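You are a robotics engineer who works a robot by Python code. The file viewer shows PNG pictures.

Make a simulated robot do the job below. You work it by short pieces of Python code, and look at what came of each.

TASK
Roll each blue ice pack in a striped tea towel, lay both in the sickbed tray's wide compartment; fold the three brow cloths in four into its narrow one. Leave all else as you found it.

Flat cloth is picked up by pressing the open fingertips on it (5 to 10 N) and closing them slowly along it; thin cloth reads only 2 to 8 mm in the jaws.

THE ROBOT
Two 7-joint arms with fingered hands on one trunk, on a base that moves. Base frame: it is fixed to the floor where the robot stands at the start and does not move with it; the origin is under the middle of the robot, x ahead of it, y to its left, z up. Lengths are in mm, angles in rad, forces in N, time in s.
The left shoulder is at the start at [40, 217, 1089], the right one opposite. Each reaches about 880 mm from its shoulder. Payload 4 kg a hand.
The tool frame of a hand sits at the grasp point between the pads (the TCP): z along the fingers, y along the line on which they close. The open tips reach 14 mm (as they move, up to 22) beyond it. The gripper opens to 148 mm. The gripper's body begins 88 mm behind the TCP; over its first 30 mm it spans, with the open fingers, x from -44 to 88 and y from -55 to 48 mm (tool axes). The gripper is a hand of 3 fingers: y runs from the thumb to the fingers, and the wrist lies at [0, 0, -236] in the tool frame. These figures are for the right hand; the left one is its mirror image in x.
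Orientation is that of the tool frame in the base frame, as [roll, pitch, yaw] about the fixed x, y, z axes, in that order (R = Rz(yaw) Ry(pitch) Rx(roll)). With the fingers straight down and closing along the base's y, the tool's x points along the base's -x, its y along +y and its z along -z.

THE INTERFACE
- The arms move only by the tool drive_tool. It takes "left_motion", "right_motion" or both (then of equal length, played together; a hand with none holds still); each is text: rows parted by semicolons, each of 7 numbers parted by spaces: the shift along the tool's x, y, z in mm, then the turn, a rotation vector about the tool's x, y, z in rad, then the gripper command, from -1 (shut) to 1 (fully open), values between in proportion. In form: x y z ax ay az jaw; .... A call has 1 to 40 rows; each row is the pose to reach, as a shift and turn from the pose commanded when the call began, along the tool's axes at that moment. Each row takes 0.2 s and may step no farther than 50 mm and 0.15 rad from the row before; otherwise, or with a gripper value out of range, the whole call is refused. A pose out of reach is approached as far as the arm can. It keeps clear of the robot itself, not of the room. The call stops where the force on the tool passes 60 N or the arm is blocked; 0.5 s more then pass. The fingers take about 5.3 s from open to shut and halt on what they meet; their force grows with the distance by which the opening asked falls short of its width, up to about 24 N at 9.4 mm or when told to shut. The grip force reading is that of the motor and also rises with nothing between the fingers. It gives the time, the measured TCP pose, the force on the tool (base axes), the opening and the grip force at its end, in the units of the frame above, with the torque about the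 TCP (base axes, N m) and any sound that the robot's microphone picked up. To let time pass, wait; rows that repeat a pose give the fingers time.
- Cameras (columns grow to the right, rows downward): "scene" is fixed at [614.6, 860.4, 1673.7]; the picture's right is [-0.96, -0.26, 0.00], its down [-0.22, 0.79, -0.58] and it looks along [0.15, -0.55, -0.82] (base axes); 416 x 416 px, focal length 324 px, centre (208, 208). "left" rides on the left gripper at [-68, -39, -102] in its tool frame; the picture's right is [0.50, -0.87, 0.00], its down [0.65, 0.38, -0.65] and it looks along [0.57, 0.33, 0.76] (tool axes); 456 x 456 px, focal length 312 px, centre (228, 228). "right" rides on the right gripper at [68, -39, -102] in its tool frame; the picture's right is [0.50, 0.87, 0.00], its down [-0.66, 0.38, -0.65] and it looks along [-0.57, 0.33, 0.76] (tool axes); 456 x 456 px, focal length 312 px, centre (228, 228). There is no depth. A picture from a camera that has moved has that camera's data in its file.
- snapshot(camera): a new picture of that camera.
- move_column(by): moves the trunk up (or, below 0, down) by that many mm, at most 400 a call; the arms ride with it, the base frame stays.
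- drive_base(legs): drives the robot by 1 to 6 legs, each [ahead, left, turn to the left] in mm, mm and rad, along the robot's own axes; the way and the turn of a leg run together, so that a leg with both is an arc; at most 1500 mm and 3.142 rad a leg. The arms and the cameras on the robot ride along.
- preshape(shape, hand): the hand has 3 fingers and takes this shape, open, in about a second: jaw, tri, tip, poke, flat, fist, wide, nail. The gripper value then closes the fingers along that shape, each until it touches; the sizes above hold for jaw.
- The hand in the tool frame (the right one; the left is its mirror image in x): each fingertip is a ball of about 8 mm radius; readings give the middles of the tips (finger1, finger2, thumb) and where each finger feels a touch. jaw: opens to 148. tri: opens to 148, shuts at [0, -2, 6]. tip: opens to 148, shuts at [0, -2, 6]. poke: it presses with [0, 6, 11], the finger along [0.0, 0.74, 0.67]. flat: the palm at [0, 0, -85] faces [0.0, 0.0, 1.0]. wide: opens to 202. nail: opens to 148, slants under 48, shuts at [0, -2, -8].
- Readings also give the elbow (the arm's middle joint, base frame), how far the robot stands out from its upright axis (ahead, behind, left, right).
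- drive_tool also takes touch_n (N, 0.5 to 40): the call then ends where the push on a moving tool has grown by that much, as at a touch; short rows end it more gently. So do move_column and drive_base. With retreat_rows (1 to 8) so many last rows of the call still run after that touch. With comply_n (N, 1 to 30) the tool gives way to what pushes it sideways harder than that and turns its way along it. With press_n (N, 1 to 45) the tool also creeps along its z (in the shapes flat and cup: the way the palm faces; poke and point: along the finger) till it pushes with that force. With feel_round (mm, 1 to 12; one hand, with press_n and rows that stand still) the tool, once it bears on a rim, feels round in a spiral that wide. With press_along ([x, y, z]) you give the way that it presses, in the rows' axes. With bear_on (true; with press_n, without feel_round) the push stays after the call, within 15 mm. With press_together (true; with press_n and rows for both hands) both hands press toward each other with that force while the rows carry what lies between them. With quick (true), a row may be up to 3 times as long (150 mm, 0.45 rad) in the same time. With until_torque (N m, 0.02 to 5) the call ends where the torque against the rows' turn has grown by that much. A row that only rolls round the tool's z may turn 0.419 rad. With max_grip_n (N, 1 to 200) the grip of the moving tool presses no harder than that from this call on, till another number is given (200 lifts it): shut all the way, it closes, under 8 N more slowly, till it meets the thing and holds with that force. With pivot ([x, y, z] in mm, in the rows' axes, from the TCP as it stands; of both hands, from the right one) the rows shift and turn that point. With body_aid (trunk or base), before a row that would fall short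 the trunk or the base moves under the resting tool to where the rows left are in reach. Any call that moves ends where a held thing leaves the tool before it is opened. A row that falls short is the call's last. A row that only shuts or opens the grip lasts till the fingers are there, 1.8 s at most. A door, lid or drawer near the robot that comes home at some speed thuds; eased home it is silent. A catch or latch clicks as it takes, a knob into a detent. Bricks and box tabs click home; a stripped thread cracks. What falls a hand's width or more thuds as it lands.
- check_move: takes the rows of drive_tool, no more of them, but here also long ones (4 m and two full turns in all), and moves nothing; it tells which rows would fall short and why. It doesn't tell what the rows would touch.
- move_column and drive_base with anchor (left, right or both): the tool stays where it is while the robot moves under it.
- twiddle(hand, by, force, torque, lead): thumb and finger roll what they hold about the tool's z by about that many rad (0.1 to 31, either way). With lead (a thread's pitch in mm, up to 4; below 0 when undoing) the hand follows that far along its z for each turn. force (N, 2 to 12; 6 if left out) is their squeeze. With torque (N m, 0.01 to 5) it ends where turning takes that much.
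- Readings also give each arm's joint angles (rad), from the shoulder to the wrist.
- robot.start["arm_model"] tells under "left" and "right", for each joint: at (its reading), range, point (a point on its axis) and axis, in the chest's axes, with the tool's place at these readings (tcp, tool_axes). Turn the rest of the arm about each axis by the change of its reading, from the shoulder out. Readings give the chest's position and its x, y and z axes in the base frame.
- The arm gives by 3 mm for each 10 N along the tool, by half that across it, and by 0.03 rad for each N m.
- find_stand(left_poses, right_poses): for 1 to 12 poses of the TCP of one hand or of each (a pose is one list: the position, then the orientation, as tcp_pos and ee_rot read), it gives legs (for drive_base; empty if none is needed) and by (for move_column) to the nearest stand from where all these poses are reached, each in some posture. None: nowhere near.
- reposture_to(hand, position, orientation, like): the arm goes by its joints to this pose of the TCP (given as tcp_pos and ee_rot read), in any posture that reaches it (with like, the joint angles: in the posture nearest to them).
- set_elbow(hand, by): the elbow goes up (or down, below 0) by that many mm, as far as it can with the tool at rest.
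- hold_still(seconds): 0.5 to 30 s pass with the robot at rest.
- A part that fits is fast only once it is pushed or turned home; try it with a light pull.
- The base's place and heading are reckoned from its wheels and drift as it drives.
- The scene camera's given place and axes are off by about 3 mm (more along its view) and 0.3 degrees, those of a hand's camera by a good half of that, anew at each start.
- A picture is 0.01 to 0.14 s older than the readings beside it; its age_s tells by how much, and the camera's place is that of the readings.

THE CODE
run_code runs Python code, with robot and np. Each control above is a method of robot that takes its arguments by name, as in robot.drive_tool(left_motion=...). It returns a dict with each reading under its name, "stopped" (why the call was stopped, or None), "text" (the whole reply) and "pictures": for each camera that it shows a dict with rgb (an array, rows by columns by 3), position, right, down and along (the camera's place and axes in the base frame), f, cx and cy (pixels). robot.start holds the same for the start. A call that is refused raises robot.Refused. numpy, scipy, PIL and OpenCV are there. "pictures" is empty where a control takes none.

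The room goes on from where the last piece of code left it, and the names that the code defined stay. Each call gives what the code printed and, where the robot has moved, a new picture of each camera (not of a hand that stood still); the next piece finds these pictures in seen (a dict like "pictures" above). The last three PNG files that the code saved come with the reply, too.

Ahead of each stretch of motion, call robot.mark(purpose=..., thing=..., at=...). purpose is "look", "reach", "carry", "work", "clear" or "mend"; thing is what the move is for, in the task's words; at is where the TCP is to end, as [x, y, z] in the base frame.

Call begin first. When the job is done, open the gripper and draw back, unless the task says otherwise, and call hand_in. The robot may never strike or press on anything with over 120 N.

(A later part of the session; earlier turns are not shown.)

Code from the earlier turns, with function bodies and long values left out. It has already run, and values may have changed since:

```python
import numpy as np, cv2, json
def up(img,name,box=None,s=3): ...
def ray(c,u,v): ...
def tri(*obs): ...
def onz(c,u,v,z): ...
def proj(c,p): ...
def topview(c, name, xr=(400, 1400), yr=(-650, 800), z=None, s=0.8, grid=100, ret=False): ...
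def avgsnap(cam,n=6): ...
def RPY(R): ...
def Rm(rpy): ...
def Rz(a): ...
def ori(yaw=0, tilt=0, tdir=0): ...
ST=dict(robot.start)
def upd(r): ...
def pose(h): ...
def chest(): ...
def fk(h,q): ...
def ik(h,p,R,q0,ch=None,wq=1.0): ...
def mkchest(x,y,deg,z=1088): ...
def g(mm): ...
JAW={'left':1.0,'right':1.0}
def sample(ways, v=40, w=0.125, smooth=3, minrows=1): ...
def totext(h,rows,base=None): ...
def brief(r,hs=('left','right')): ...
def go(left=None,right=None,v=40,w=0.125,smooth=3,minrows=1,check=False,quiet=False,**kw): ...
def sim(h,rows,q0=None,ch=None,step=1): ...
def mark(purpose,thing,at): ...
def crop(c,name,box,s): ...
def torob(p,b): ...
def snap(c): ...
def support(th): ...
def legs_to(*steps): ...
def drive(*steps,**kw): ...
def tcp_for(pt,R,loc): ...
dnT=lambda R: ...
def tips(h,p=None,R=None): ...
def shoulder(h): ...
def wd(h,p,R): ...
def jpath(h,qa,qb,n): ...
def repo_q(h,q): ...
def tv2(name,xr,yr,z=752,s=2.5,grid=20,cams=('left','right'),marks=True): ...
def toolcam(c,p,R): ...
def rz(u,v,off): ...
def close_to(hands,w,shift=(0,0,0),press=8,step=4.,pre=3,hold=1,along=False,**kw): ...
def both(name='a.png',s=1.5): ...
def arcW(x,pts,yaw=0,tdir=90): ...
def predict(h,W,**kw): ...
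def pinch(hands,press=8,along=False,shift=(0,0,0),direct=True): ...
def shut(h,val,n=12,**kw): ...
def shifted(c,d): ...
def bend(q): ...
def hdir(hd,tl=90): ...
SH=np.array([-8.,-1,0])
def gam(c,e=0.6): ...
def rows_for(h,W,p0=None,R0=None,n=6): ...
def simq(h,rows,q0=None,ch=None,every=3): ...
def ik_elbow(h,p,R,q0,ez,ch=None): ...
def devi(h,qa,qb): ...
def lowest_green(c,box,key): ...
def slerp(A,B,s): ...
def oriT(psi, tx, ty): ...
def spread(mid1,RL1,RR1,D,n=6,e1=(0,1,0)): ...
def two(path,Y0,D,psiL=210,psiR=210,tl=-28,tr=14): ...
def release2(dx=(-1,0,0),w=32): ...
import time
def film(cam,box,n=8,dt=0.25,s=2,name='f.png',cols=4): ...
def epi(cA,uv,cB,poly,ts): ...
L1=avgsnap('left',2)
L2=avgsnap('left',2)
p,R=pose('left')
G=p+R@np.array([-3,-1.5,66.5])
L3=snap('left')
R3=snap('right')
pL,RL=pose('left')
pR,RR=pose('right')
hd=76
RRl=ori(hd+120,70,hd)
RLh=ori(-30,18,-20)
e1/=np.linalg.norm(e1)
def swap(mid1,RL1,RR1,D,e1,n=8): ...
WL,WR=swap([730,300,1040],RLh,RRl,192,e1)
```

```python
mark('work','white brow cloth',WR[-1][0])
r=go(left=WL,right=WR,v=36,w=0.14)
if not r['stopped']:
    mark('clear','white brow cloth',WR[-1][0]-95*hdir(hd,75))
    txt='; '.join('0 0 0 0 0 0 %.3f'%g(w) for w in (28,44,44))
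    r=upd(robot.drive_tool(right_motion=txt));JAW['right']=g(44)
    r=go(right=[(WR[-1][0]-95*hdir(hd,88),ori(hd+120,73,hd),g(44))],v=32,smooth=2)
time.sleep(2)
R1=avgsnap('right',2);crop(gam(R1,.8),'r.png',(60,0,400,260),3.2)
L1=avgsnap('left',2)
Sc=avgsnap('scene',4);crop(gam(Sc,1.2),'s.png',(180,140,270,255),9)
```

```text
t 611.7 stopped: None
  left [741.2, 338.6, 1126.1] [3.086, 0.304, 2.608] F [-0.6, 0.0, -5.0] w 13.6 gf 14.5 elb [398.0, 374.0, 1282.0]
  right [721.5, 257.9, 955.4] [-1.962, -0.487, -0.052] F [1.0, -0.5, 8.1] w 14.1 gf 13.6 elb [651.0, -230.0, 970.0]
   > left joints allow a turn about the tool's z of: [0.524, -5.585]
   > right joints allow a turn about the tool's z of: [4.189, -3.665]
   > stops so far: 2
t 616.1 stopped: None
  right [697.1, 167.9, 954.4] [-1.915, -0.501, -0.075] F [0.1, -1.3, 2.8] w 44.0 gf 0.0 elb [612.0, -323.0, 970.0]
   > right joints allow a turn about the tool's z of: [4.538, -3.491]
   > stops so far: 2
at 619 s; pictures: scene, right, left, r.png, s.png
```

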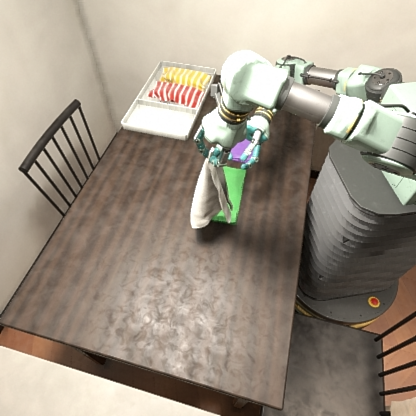

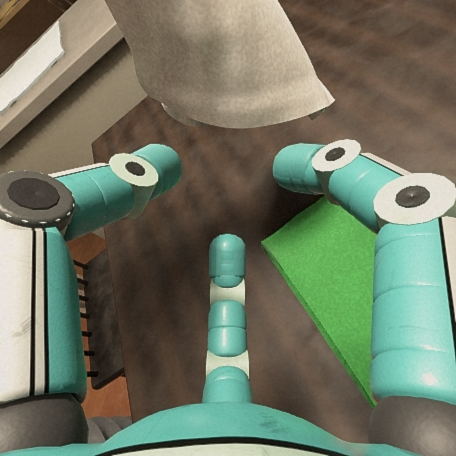

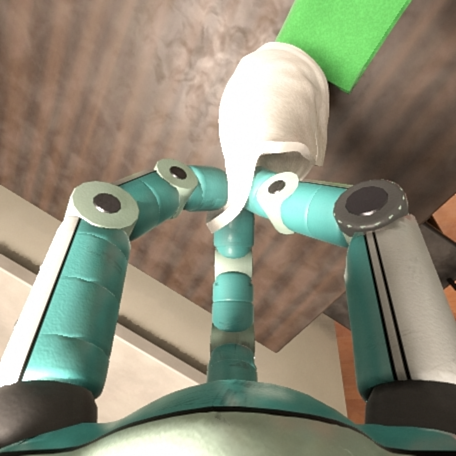

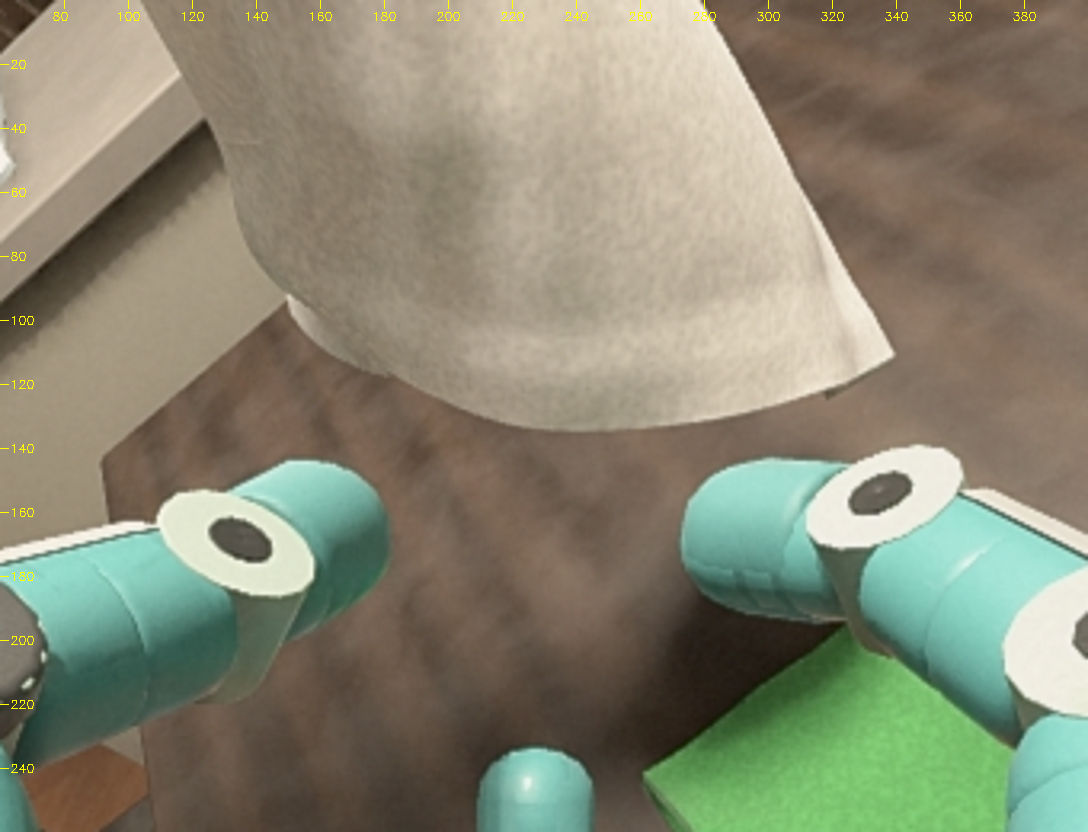

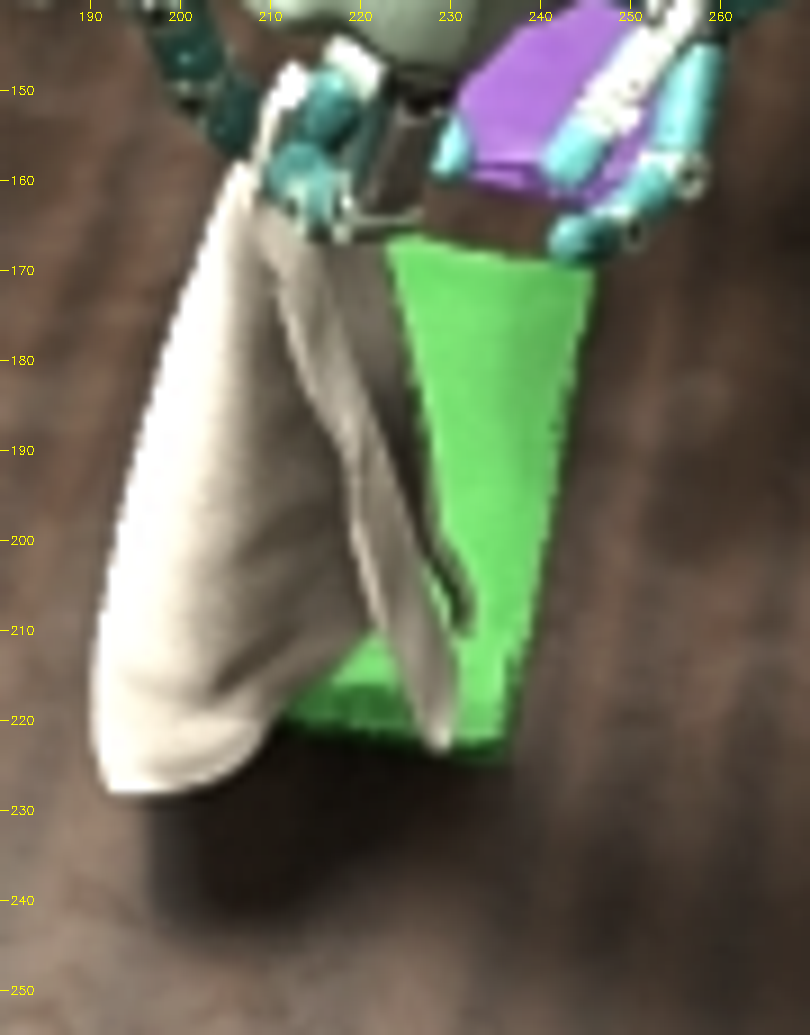

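```python
Ss=shifted(Sc,SH);pL,RL=pose('left');print(pL)
crop(gam(L1,1.5),'l.png',(200,30,350,240),5)
U=tri((L1,322-2,165+4),(Ss,232,210));print('U',U,np.round(proj(R1,U[0])),np.linalg.norm(U[0]-pL))
print(tri((L1,322-2,165+4),(R1,150,92)),tri((L1,320-2,166+4),(R1,180,117)))
o,d_=ray(Ss,229,223.5)
for t in range(860,980,20):
    q=o+t*d_;print(t,q.round(),round(np.linalg.norm(q-pL)),np.round(proj(L1,q)+[2,-4]),np.round(proj(R1,q)))
print('low',tri((R1,339,110),(Ss,192,228)))
```

```text
[ 741.1  339.1 1127.3]
U (array([677.5, 342.3, 928.6]), [1.2, 1.2]) [151.  98.] 208.65495441038533
(array([678.9, 341. , 933.6]), [1.4, 1.4]) (array([677.6, 349.6, 896.3]), [7.4, 7.4])
Traceback (most recent call last):
  File "code187", line 7, in <module>
    q=o+t*d_;print(t,q.round(),round(np.linalg.norm(q-pL)),np.round(proj(L1,q)+[2,-4]),np.round(proj(R1,q)))
                                                                    ~~~~~~~~~~^~~~~~~
TypeError: can only concatenate tuple (not "list") to tuple
at 619 s; pictures: l.png
```

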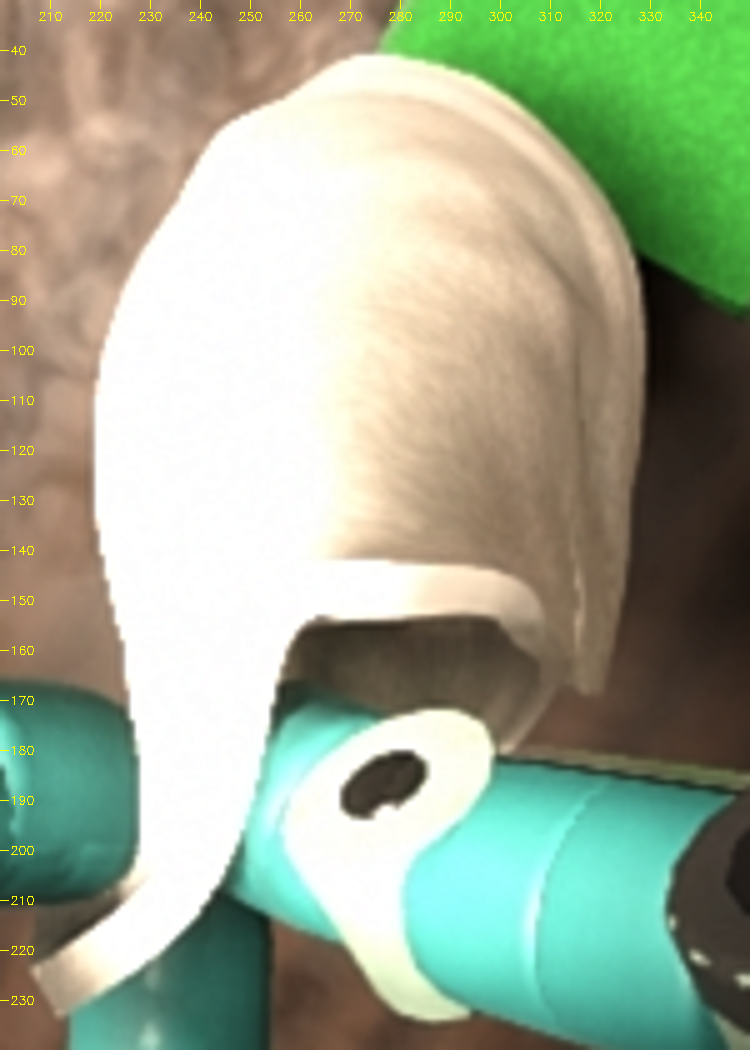

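```python
o,d_=ray(Ss,229,223.5)
for t in range(860,980,15):
    q=o+t*d_;print(t,q.round(),round(np.linalg.norm(q-pL)),np.round(np.array(proj(L1,q))+[2,-4]),np.round(proj(R1,q)))
print('low',tri((R1,339,110),(Ss,192,228)))
Sc=avgsnap('scene',12);crop(gam(Sc,1.0),'s.png',(200,170,245,235),15)
crop(gam(R1,1.0),'r.png',(120,50,220,140),9)
```

```text
860 [675. 401. 949.] 200 [287. 218.] [121.  54.]
875 [676. 394. 936.] 209 [291. 207.] [133.  68.]
890 [677. 386. 924.] 219 [295. 196.] [145.  82.]
905 [678. 378. 911.] 229 [299. 186.] [157.  95.]
920 [679. 370. 898.] 239 [302. 176.] [168. 108.]
935 [680. 362. 886.] 250 [305. 166.] [179. 120.]
950 [682. 354. 873.] 261 [309. 157.] [190. 132.]
965 [683. 346. 860.] 273 [312. 148.] [200. 144.]
low (array([812.4, 342.6, 784.5]), [11.4, 11.4])
at 621 s; pictures: s.png, r.png
```

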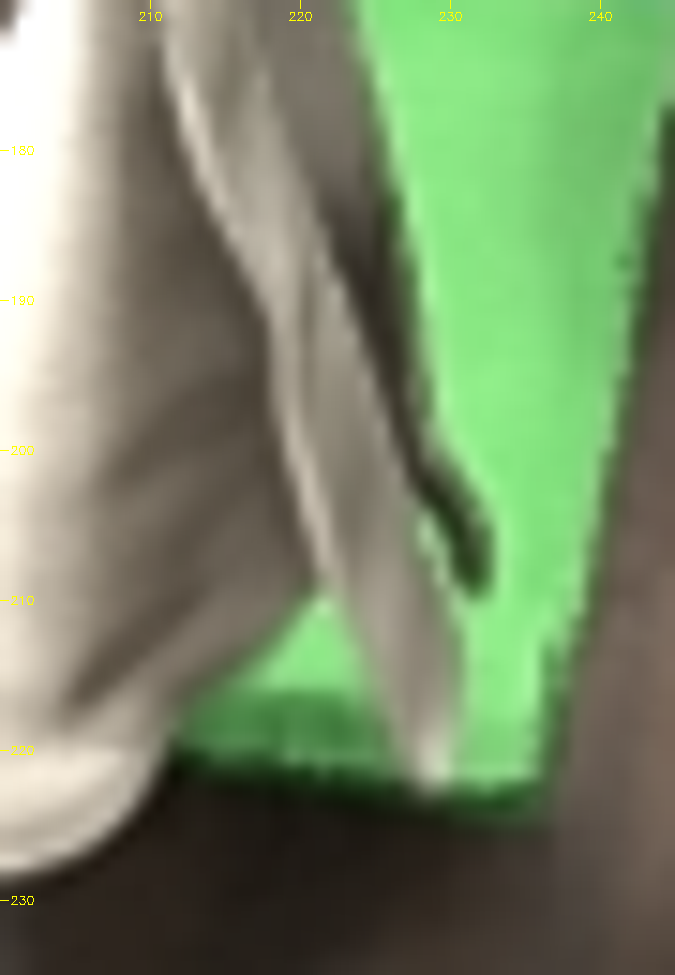

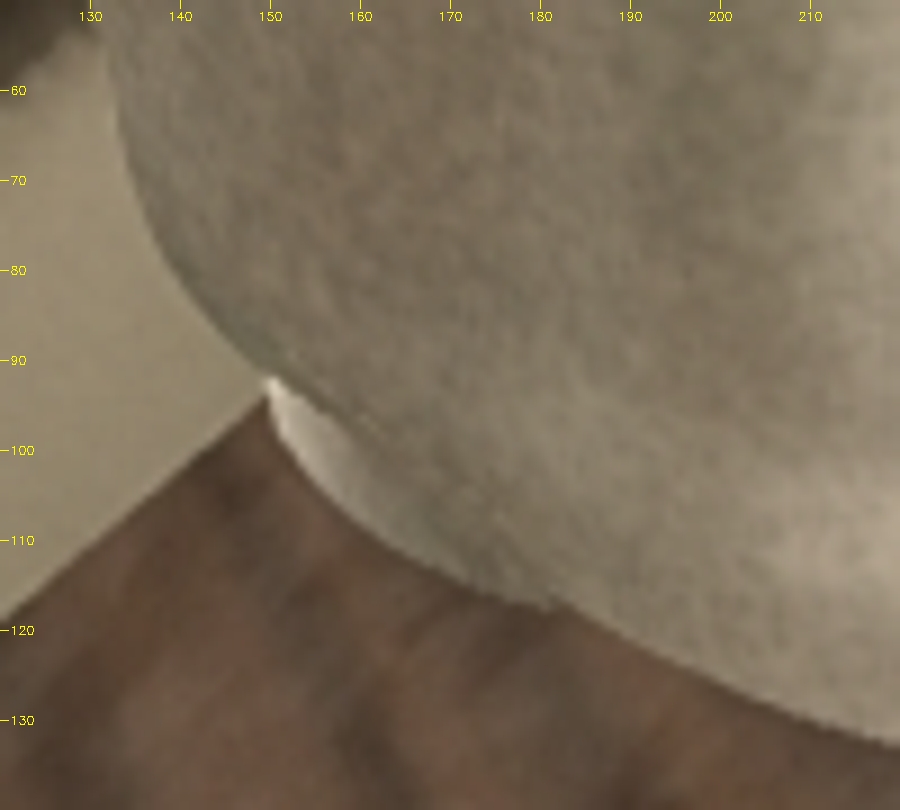

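```python
W=[([672,335,1124],ori(130,6,0),-1)];predict('left',W)
mark('work','white brow cloth',W[0][0])
r=go(left=W,v=30,w=0.13,smooth=5)
time.sleep(2)
R1=avgsnap('right',2);crop(gam(R1,.8),'r.png',(40,0,380,260),3.2)
L1=avgsnap('left',2)
Sc=avgsnap('scene',4);crop(gam(Sc,1.2),'s.png',(190,140,280,255),9)
```

```text
left elbow end [ 370.  341. 1327.] min z [ 403.  371. 1279.] min y [ 372.  337. 1327.] max y 374.0 err 0.0 q [2.45, 0.0, -2.54, 0.96, -0.93, 1.78, 0.2]
t 627.3 stopped: None
  left [670.0, 336.8, 1123.3] [-3.056, -0.068, -0.88] F [0.2, 0.6, -0.4] w 13.6 gf 13.9 elb [367.0, 382.0, 1312.0]
   > left joints allow a turn about the tool's z of: [3.316, -2.793]
   > stops so far: 2
at 630 s; pictures: scene, left, r.png, s.png
```

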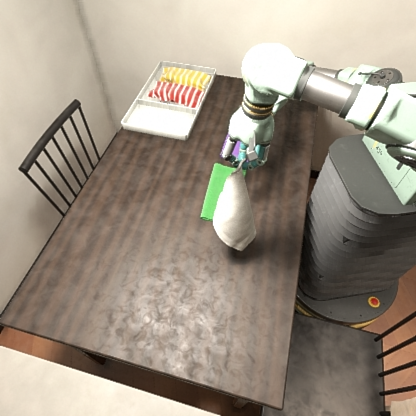

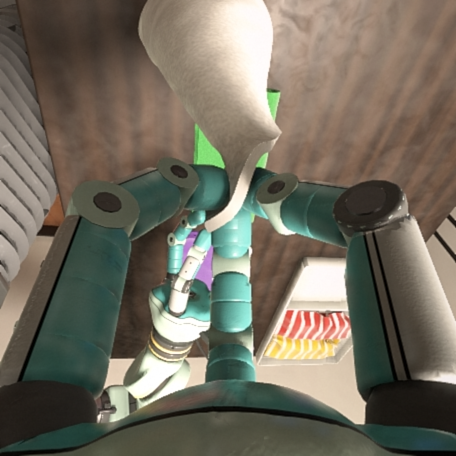

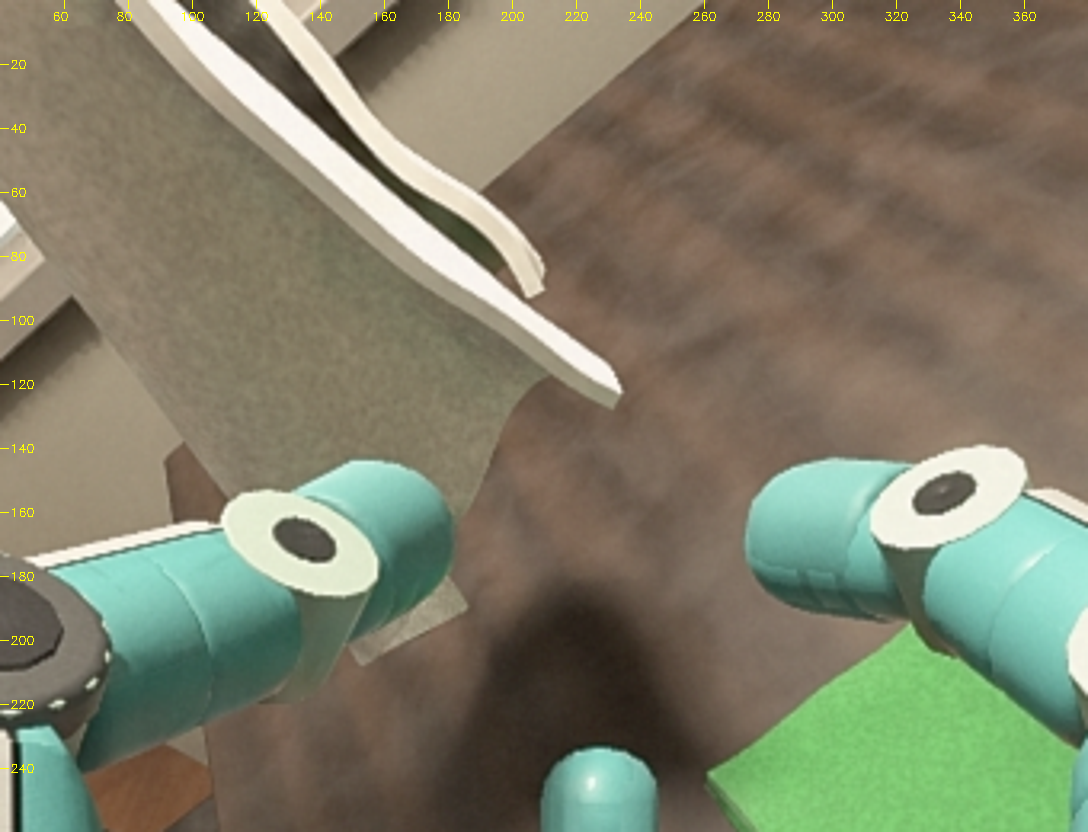

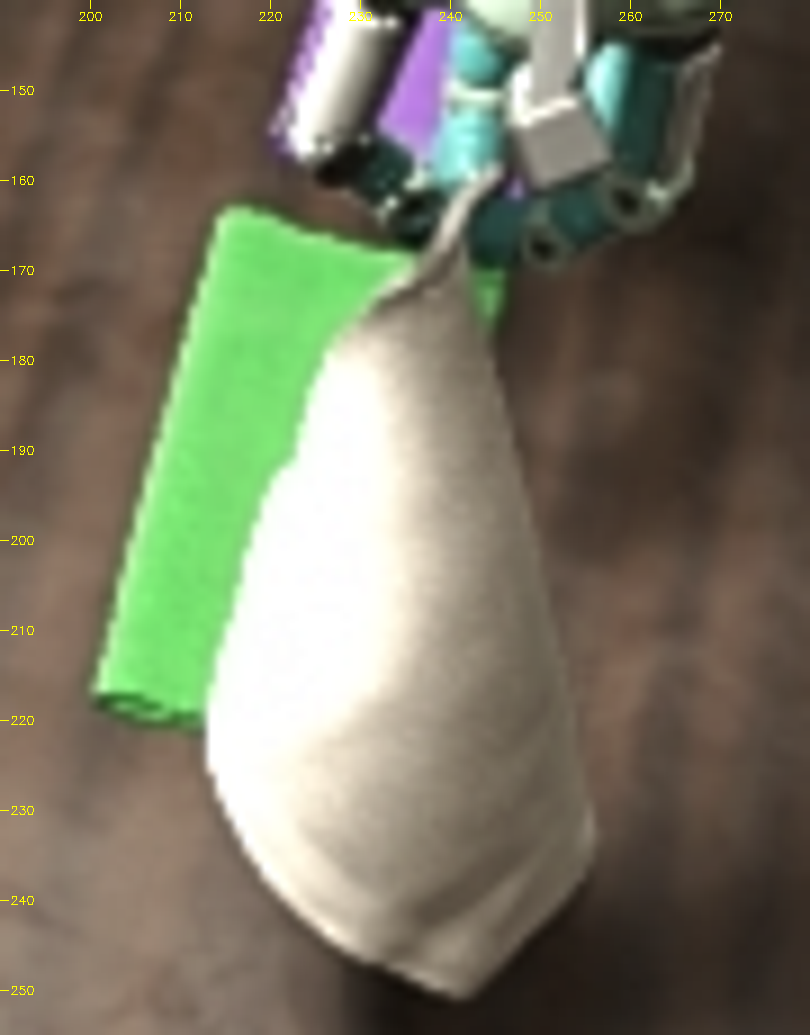

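```python
pL,RL=pose('left')
for uv in ((233,124),(208,90)):
    o,d_=ray(R1,*uv)
    for t in range(180,290,20):
        q=o+t*d_;print(uv,t,q.round(),round(np.linalg.norm(q-pL)))
print(pL+Rz(np.radians(160))@np.array([678-741,378-339,911-1127]))
Vg=np.array([712,278,912.]);hd,tl=86,80;RG=ori(hd+112,tl,hd);d=hdir(hd,tl)
W=[(Vg-48*d+[0,0,6],RG,g(36))];predict('right',W+[(Vg+15*d+[0,0,10],RG)])
```

```text
(233, 124) 180 [719. 227. 942.] 218
(233, 124) 200 [719. 243. 930.] 220
(233, 124) 220 [719. 259. 918.] 225
(233, 124) 240 [720. 275. 906.] 231
(233, 124) 260 [720. 291. 895.] 238
(233, 124) 280 [720. 308. 883.] 247
(208, 90) 180 [718. 239. 960.] 197
(208, 90) 200 [718. 256. 950.] 197
(208, 90) 220 [718. 273. 940.] 200
(208, 90) 240 [719. 291. 931.] 204
(208, 90) 260 [719. 308. 921.] 210
(208, 90) 280 [719. 326. 911.] 218
[715.86184952 278.60471876 907.3       ]
right elbow end [ 646. -212.  931.] min z [ 646. -212.  931.] min y [ 617. -318.  962.] max y -212.0 err 0.0 q [1.1, 0.66, -1.21, 1.81, -1.97, 0.37, -0.52]
at 630 s; pictures: none, as the robot has not moved
```

```python
Vg=np.array([720,277,905.]);hd,tl=85,73;RG=ori(hd+133,tl,hd);d=hdir(hd,tl)
G=Vg+[-3,16,10]
W=[(G-56*d,RG,g(36))];predict('right',W+[(G,RG)])
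mark('reach','white brow cloth',G)
r=go(right=W,v=26,smooth=2)
R2=avgsnap('right',2);crop(gam(R2,.8),'r.png',(100,20,380,280),4);print(np.round(proj(R2,Vg)),np.round(proj(R2,[719,305,923])),ST['right_joint angles'])
```

```text
right elbow end [ 657. -207.  964.] min z [ 657. -207.  964.] min y [ 618. -317.  966.] max y -207.0 err 0.0 q [1.22, 0.66, -1.32, 1.82, -2.06, 0.46, -0.75]
t 631.0 stopped: None
  right [712.8, 239.2, 931.5] [-1.967, -0.714, 0.181] F [0.3, -1.5, 2.6] w 34.1 gf 0.0 elb [646.0, -262.0, 987.0]
   > right joints allow a turn about the tool's z of: [4.887, -3.491]
   > stops so far: 2
[243. 175.] [224. 118.] [1.264, 0.829, -1.339, 1.96, -1.976, 0.436, -0.759]
at 631 s; pictures: scene, right, r.png
```

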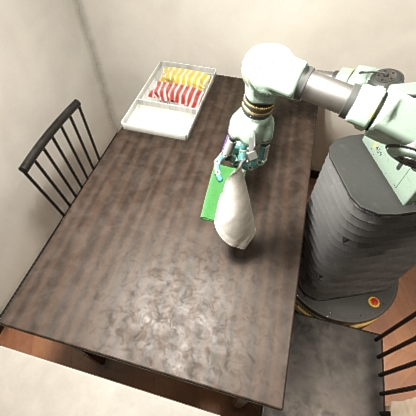

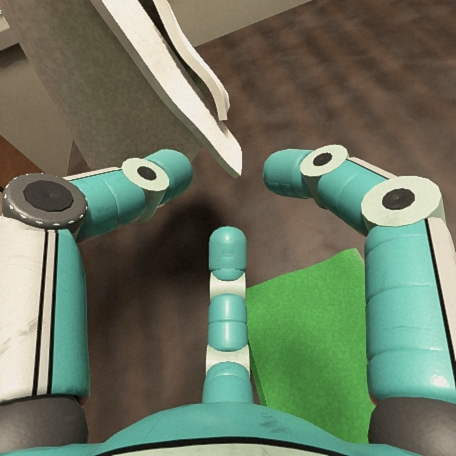

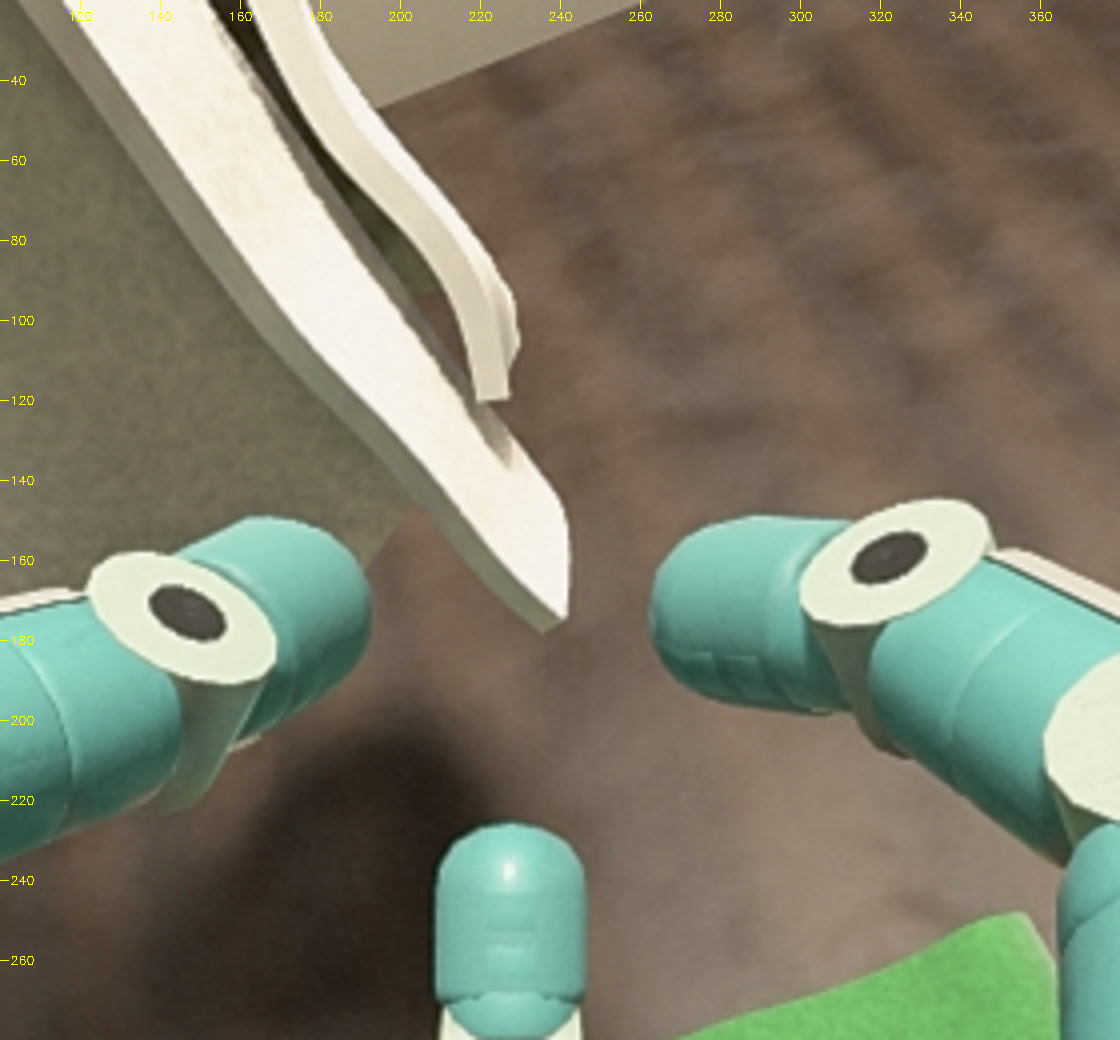

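```python
p,R=pose('right')
for n,a,b in (('V',(233,125),(238.5,176.5)),('U',(206.5,92),(223,120)),('Vknee',(230,113),(241,147))):
    q=tri((R1,*a),(R2,*b));print(n,q,(R.T@(q[0]-p)).round(1))
for uv in ((210,111),(190,98),(170,85)):
    q=epi(R1,uv,R2,[(238.5,176.5),(222,160),(198,133),(170,100),(140,58),(110,20)],np.arange(150,400,.5));print('rim',q,(R.T@(q[0]-p)).round(1))
print(ST['right_fingertips'])
```

```text
V (array([718.3, 276.1, 905.6]), [0.9, 0.9]) [-7.9 11.7 43.2]
U (array([717.8, 305.2, 921.9]), [0.6, 0.6]) [ 6.4 -7.9 66.1]
Vknee (array([723. , 318.2, 886.3]), [0.6, 0.6]) [-11.3  16.9  89.3]
rim (array([711.6, 276. , 926.1]), np.float64(0.1)) [ 0.6 -7.  36.5]
rim (array([705.8, 283.2, 938.7]), np.float64(0.0)) [  5.5 -21.6  39.3]
rim (array([700.1, 291.9, 950. ]), np.float64(0.1)) [  9.8 -35.6  43.8]
[[22.1, 12.8, 6.2], [-21.7, 13.2, 5.9], [1.0, -24.7, 5.7]]
at 631 s; pictures: none, as the robot has not moved
```

```python
G=p+R@np.array([-3.3,1.2,52])
mark('reach','white brow cloth',G)
r=go(right=[(G,R,g(33))],v=18,smooth=2)
r=shut('right',-1,n=5,max_grip_n=14)
R3=snap('right');crop(gam(R3,.8),'r.png',(100,40,380,300),4)
```

```text
t 632.3 stopped: None
  right [715.6, 288.5, 912.8] [-1.969, -0.712, 0.18] F [0.5, -1.9, 2.6] w 32.8 gf 0.0 elb [654.0, -214.0, 967.0]
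   > right joints allow a turn about the tool's z of: [4.887, -3.316]
   > stops so far: 2
t 635.7 stopped: None
  right [715.6, 288.5, 912.8] [-1.967, -0.712, 0.18] F [0.3, -1.7, 3.0] w 15.8 gf 14.2 elb [654.0, -214.0, 967.0]
   > right joints allow a turn about the tool's z of: [4.887, -3.316]
   > stops so far: 2
[[7.8, 3.4, 2.2], [-8.3, 3.8, 1.6], [-0.4, -11.1, 2.3]]
at 636 s; pictures: scene, right, r.png
```

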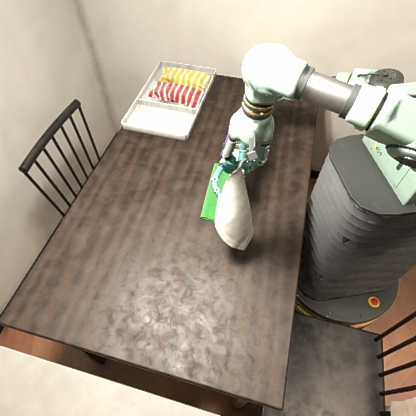

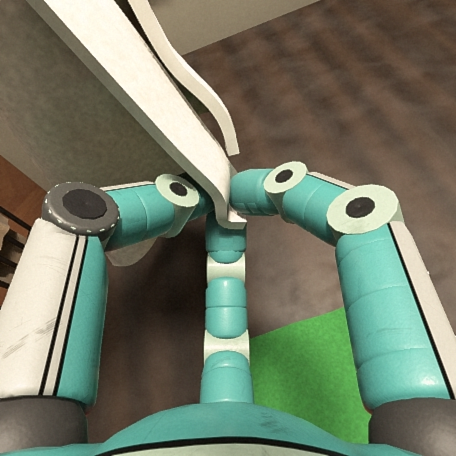

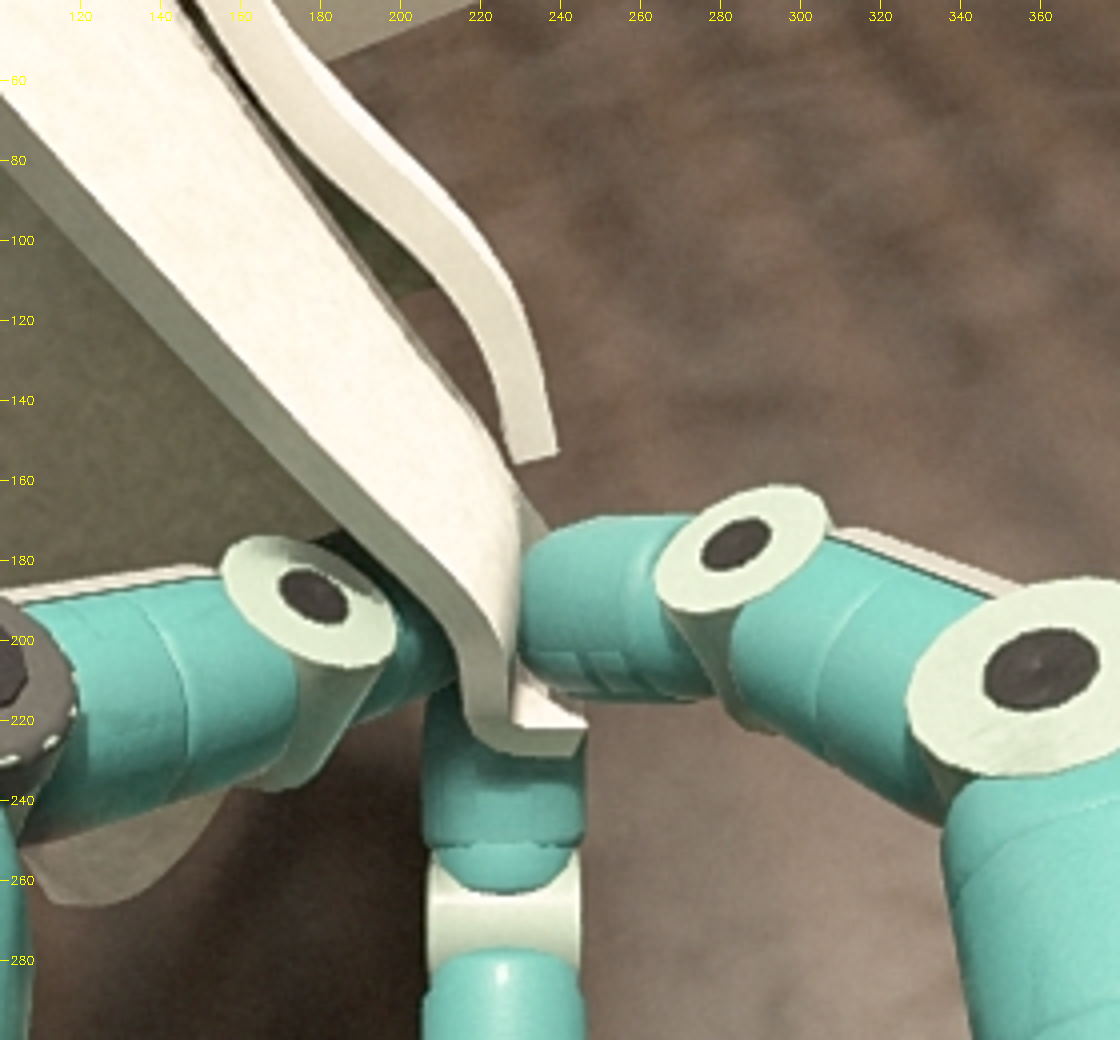

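```python
Y0=345;D=219
WL,WR=spread([485,Y0,1030],oriT(150,6,-36),oriT(210,8,14),D)
A,B=two([(508,987,10),(600,900,14),(702,833,20),(702,835,20),(655,842,18),(600,832,18),(540,776,18)],Y0,D,psiL=150,psiR=210,tl=-33,tr=14)
print('L');simq('left',rows_for('left',WL+A),every=4);print('R');q=simq('right',rows_for('right',WR+B),every=4)
go(left=WL,right=WR,check=True);
```

```text
L
[668.0, 351.0, 1119.0] err 0.0 [2.34, 0.15, -2.21, 0.96, -1.28, 1.9, 0.29] elbow [372.0, 393.0, 1302.0]
[639.0, 401.0, 1096.0] err 0.0 [2.28, 0.35, -2.19, 1.03, -1.2, 1.9, 0.31] elbow [345.0, 459.0, 1278.0]
[567.0, 437.0, 1061.0] err 0.0 [2.28, 0.66, -2.18, 1.31, -1.11, 1.79, 0.45] elbow [269.0, 538.0, 1247.0]
[496.0, 454.0, 1008.0] err 0.0 [2.28, 0.96, -2.2, 1.61, -1.07, 1.62, 0.59] elbow [186.0, 588.0, 1199.0]
[577.0, 454.0, 922.0] err 0.0 [2.02, 0.84, -2.15, 1.49, -1.02, 1.32, 0.59] elbow [252.0, 585.0, 1162.0]
[676.0, 454.0, 850.0] err 0.0 [1.75, 0.62, -2.06, 1.14, -0.93, 1.21, 0.45] elbow [336.0, 554.0, 1104.0]
[678.0, 454.0, 838.0] err 0.0 [1.72, 0.62, -2.05, 1.13, -0.93, 1.19, 0.44] elbow [337.0, 554.0, 1097.0]
[570.0, 454.0, 804.0] err 0.0 [1.78, 0.91, -2.14, 1.58, -1.01, 0.98, 0.59] elbow [243.0, 600.0, 1097.0]
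[540.0, 454.0, 776.0] err 0.0 [1.74, 0.97, -2.17, 1.66, -1.03, 0.9, 0.6] elbow [221.0, 607.0, 1085.0]
R
[712.0, 280.0, 919.0] err 0.0 [1.29, 0.69, -1.35, 1.88, -2.12, 0.57, -0.68] elbow [661.0, -215.0, 983.0]
[671.0, 252.0, 950.0] err 0.0 [1.59, 0.66, -1.45, 2.02, -2.16, 1.06, -0.55] elbow [672.0, -199.0, 1071.0]
[582.0, 237.0, 993.0] err 0.0 [1.91, 0.45, -1.5, 2.09, -2.02, 1.48, -0.42] elbow [659.0, -132.0, 1175.0]
[496.0, 236.0, 1008.0] err 0.0 [2.07, 0.2, -1.49, 2.04, -1.86, 1.71, -0.32] elbow [619.0, -51.0, 1237.0]
[577.0, 236.0, 922.0] err 0.0 [1.92, 0.28, -1.69, 2.04, -2.08, 1.59, -0.36] elbow [649.0, -69.0, 1182.0]
[676.0, 236.0, 850.0] err 0.0 [1.8, 0.33, -1.85, 1.88, -2.25, 1.44, -0.47] elbow [665.0, -85.0, 1132.0]
[678.0, 236.0, 838.0] err 0.0 [1.78, 0.33, -1.87, 1.87, -2.28, 1.43, -0.45] elbow [666.0, -83.0, 1125.0]
[570.0, 236.0, 804.0] err 0.0 [1.73, 0.19, -1.88, 2.12, -2.46, 1.57, -0.11] elbow [657.0, -33.0, 1108.0]
[540.0, 236.0, 776.0] err 0.0 [1.67, 0.13, -1.92, 2.16, -2.55, 1.61, -0.01] elbow [651.0, -10.0, 1088.0]
11 rows: every row is in reach
left fingertips at the last pose, as now bent (base frame): [[477.0, 453.0, 1025.0], [489.0, 447.0, 1033.0], [490.0, 459.0, 1023.0]]
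right fingertips at the last pose, as now bent (base frame): [[493.0, 236.0, 1029.0], [480.0, 229.0, 1025.0], [479.0, 245.0, 1028.0]]
at 636 s; pictures: scene
```

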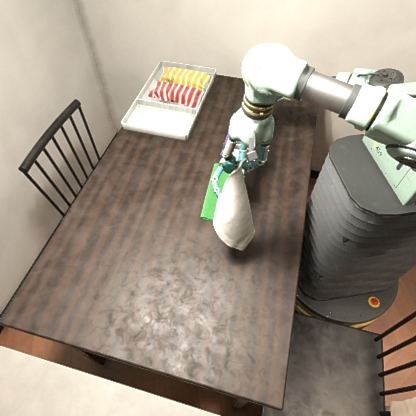

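```python
mark('work','white brow cloth',[485,Y0,1030])
r=go(left=WL,right=WR,v=33,w=0.13)
Sc=snap('scene');crop(Sc,'s.png',(240,150,340,290),7)
```

```text
t 639.2 stopped: None
  left [483.4, 455.1, 1029.1] [2.618, -0.387, -0.417] F [0.5, -1.2, 1.4] w 13.6 gf 14.3 elb [178.0, 591.0, 1199.0]
  right [483.6, 237.1, 1029.2] [-3.002, -0.244, 0.508] F [0.4, 1.6, -0.4] w 14.5 gf 14.0 elb [609.0, -50.0, 1251.0]
   > left joints allow a turn about the tool's z of: [3.665, -2.443]
   > right joints allow a turn about the tool's z of: [3.84, -2.618]
   > stops so far: 2
at 639 s; pictures: scene, right, left, s.png
```

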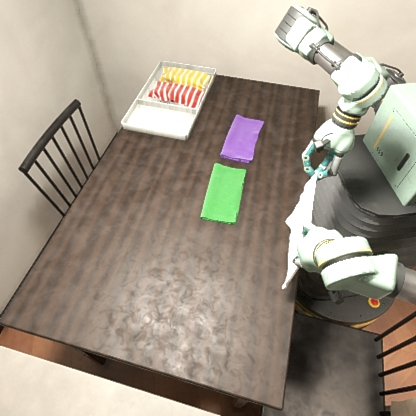

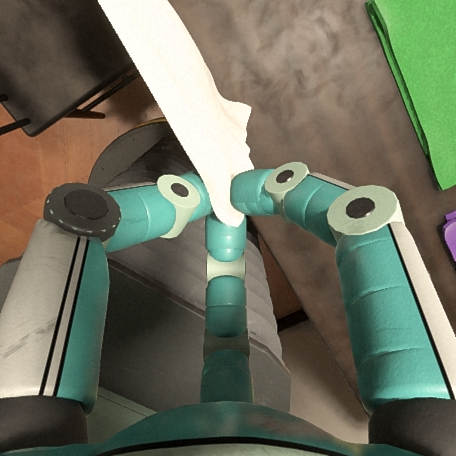

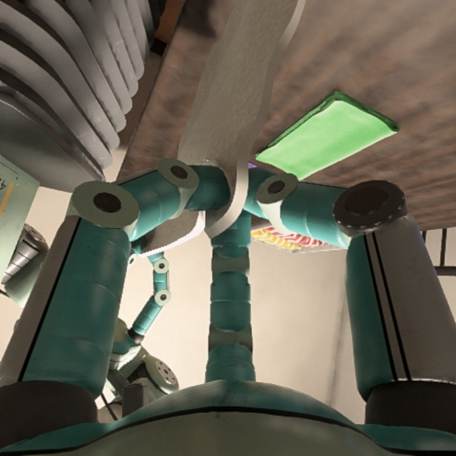

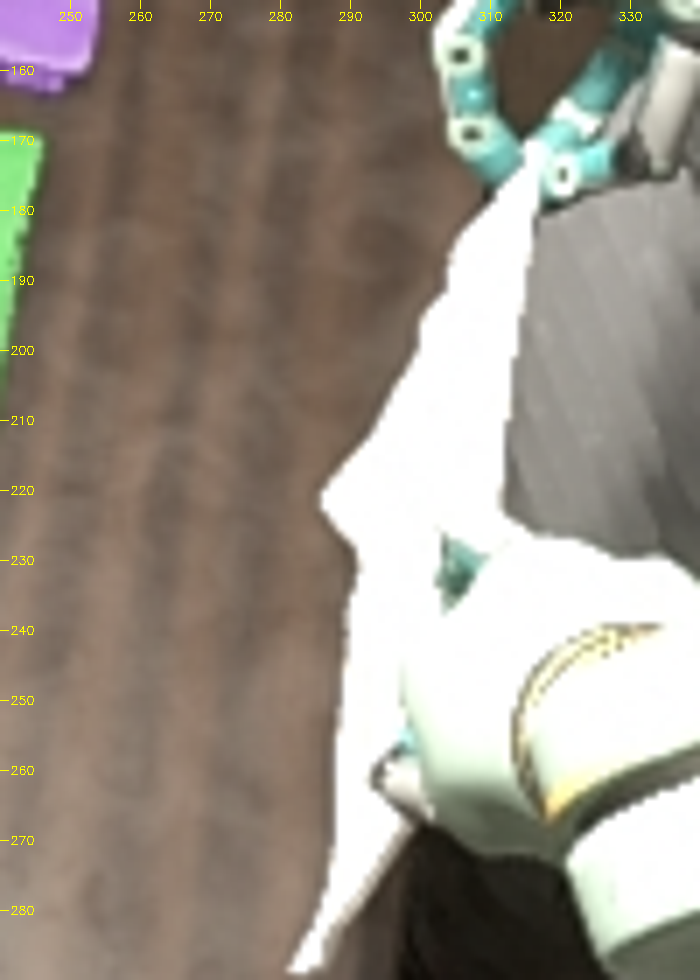

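```python
A,B=two([(492,1000,8),(535,972,10),(605,905,14),(706,836,20),(706,838,20),(660,843,18),(608,832,18)],Y0,D,psiL=150,psiR=210,tl=-30,tr=14)
mark('work','white brow cloth',[608,Y0,832])
r=go(left=A,right=B,v=[22,24,26,26,8,22,22])
Sc=snap('scene');crop(Sc,'s.png',(200,190,320,300),8)
tv2('c.png',(480,760),(190,510),z=754,s=2.2,grid=20)
```

```text
t 643.5 stopped: None
  left [609.4, 454.6, 832.0] [2.81, -0.531, -0.426] F [0.6, -1.6, 1.0] w 13.6 gf 13.7 elb [268.0, 591.0, 1109.0]
  right [607.5, 235.5, 832.2] [-3.084, -0.391, 0.513] F [-0.1, 2.0, -0.4] w 13.9 gf 13.9 elb [660.0, -61.0, 1128.0]
   > left joints allow a turn about the tool's z of: [3.665, -2.618]
   > right joints allow a turn about the tool's z of: [3.665, -3.316]
   > stops so far: 2
at 644 s; pictures: scene, right, left, s.png, c.png
```

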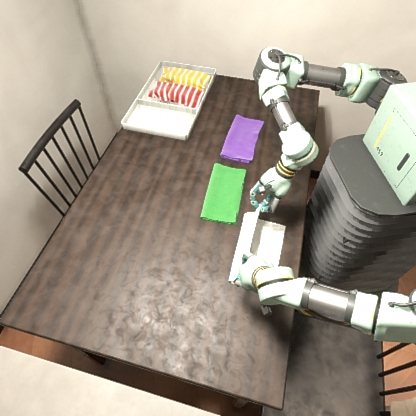

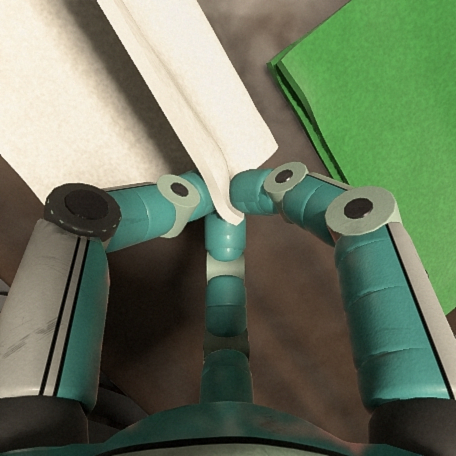

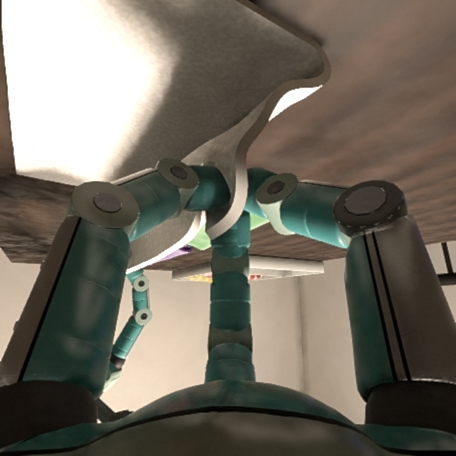

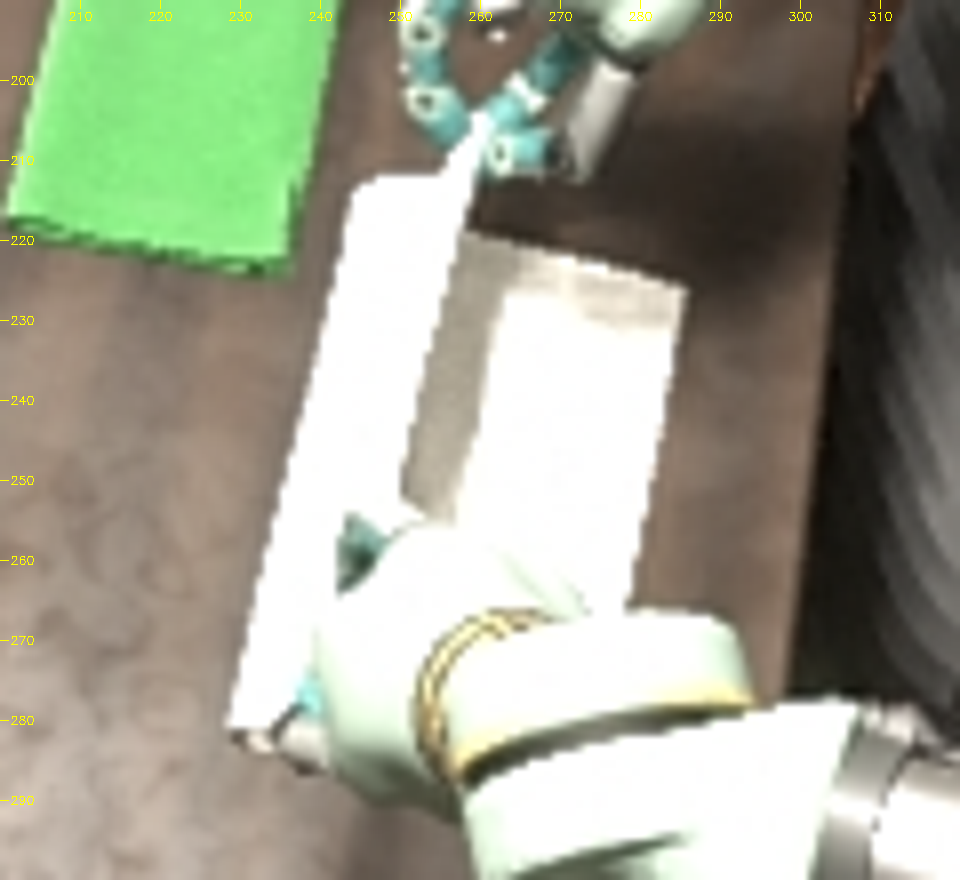

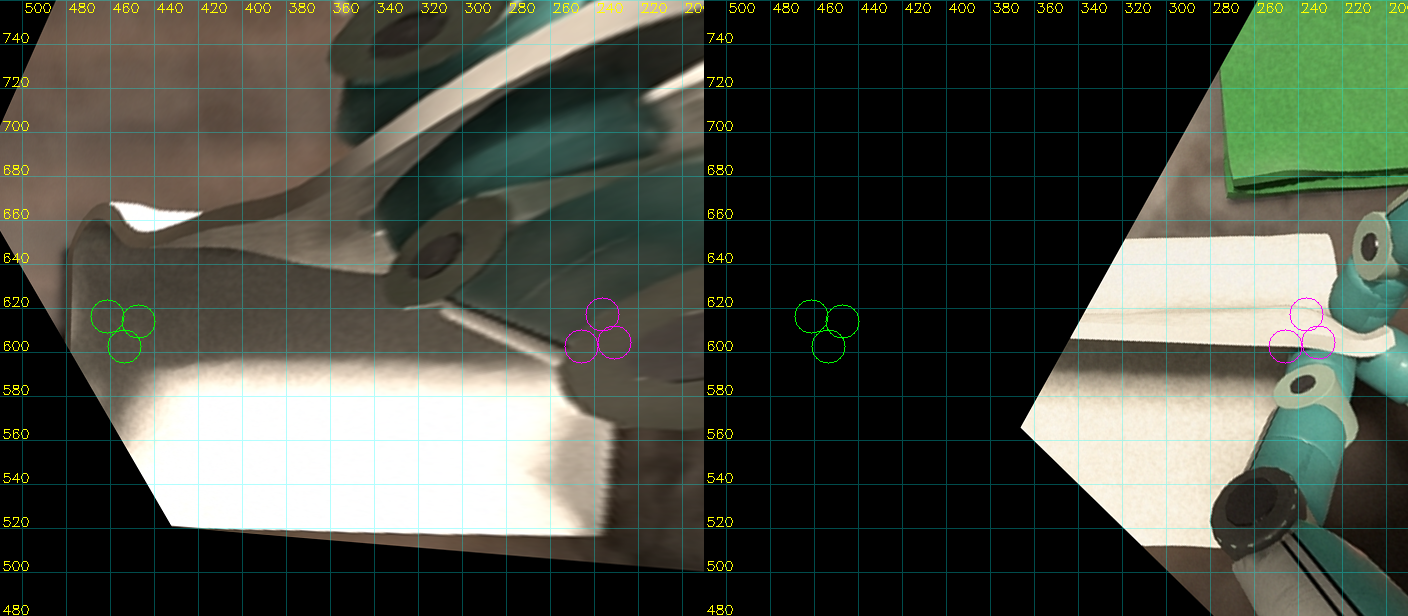

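```python
Ss=shifted(Sc,SH);print(onz(Ss,286,226,753).round(),onz(Ss,279,266,753).round(),onz(Ss,258,219,753).round())
A=[([560,461,804],oriT(149,18,-24),-1),([535,463,777],oriT(149,17,-19),-1)]
B=[([557,242,803],oriT(209,18,13),-1),([532,244,776],oriT(209,17,12),-1)]
predict('left',A);predict('right',B)
mark('work','white brow cloth',[533,354,776])
r=go(left=A,right=B,v=[18,12])
mark('clear','white brow cloth',[505,354,838])
r=release2()
pL,RL=pose('left');pR,RR=pose('right')
r=go(left=[(pL+[-24,2,9],RL,g(36)),(pL+[-36,14,58],RL,g(50))],right=[(pR+[-22,-2,9],RR,g(36)),(pR+[-22,-10,58],RR,g(50))],v=[12,22],smooth=2)
Sc=snap('scene');crop(Sc,'s.png',(200,190,320,300),8)
tv2('c.png',(480,760),(190,510),z=757,s=2.2,grid=20)
```

```text
[507. 237. 753.] [509. 388. 753.] [602. 234. 753.]
left elbow end [ 226.  605. 1115.] min z [ 266.  592. 1107.] min y [ 266.  592. 1107.] max y 605.0 err 0.0 q [1.87, 0.94, -2.26, 1.83, -1.42, 0.83, 1.02]
right elbow end [ 645.    4. 1088.] min z [ 645.    4. 1088.] min y [ 660.  -53. 1123.] max y 4.0 err 0.0 q [1.67, 0.09, -1.9, 2.12, -2.5, 1.62, -0.02]
t 645.9 stopped: None
  left [534.2, 463.7, 778.1] [3.004, -0.421, -0.517] F [0.6, -3.0, 1.7] w 13.4 gf 14.1 elb [216.0, 608.0, 1102.0]
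  right [532.0, 244.8, 776.3] [-3.096, -0.363, 0.499] F [-0.2, 3.0, 0.3] w 13.6 gf 13.7 elb [644.0, 3.0, 1090.0]
   > left joints allow a turn about the tool's z of: [4.014, -2.094]
   > right joints allow a turn about the tool's z of: [3.316, -3.316]
   > stops so far: 2
t 648.0 stopped: None
  left [535.3, 462.9, 782.5] [3.005, -0.417, -0.517] F [0.0, 1.1, 0.4] w 33.0 gf 0.1 elb [217.0, 608.0, 1104.0]
  right [532.8, 242.6, 779.6] [-3.098, -0.363, 0.497] F [-0.2, -1.2, -0.5] w 31.7 gf 0.2 elb [645.0, -0.0, 1092.0]
   > left joints allow a turn about the tool's z of: [4.014, -2.094]
   > right joints allow a turn about the tool's z of: [3.491, -3.491]
   > stops so far: 2
t 649.8 stopped: None
  left [499.0, 476.6, 840.5] [3.005, -0.419, -0.517] F [0.2, 0.7, 0.1] w 50.8 gf 0.1 elb [166.0, 614.0, 1122.9]
  right [511.2, 232.2, 837.5] [-3.098, -0.361, 0.497] F [-0.4, -0.1, -0.8] w 49.1 gf 0.0 elb [639.0, -1.0, 1136.0]
   > left joints allow a turn about the tool's z of: [3.84, -2.094]
   > right joints allow a turn about the tool's z of: [3.491, -3.491]
   > stops so far: 2
at 650 s; pictures: scene, right, left, s.png, c.png
```

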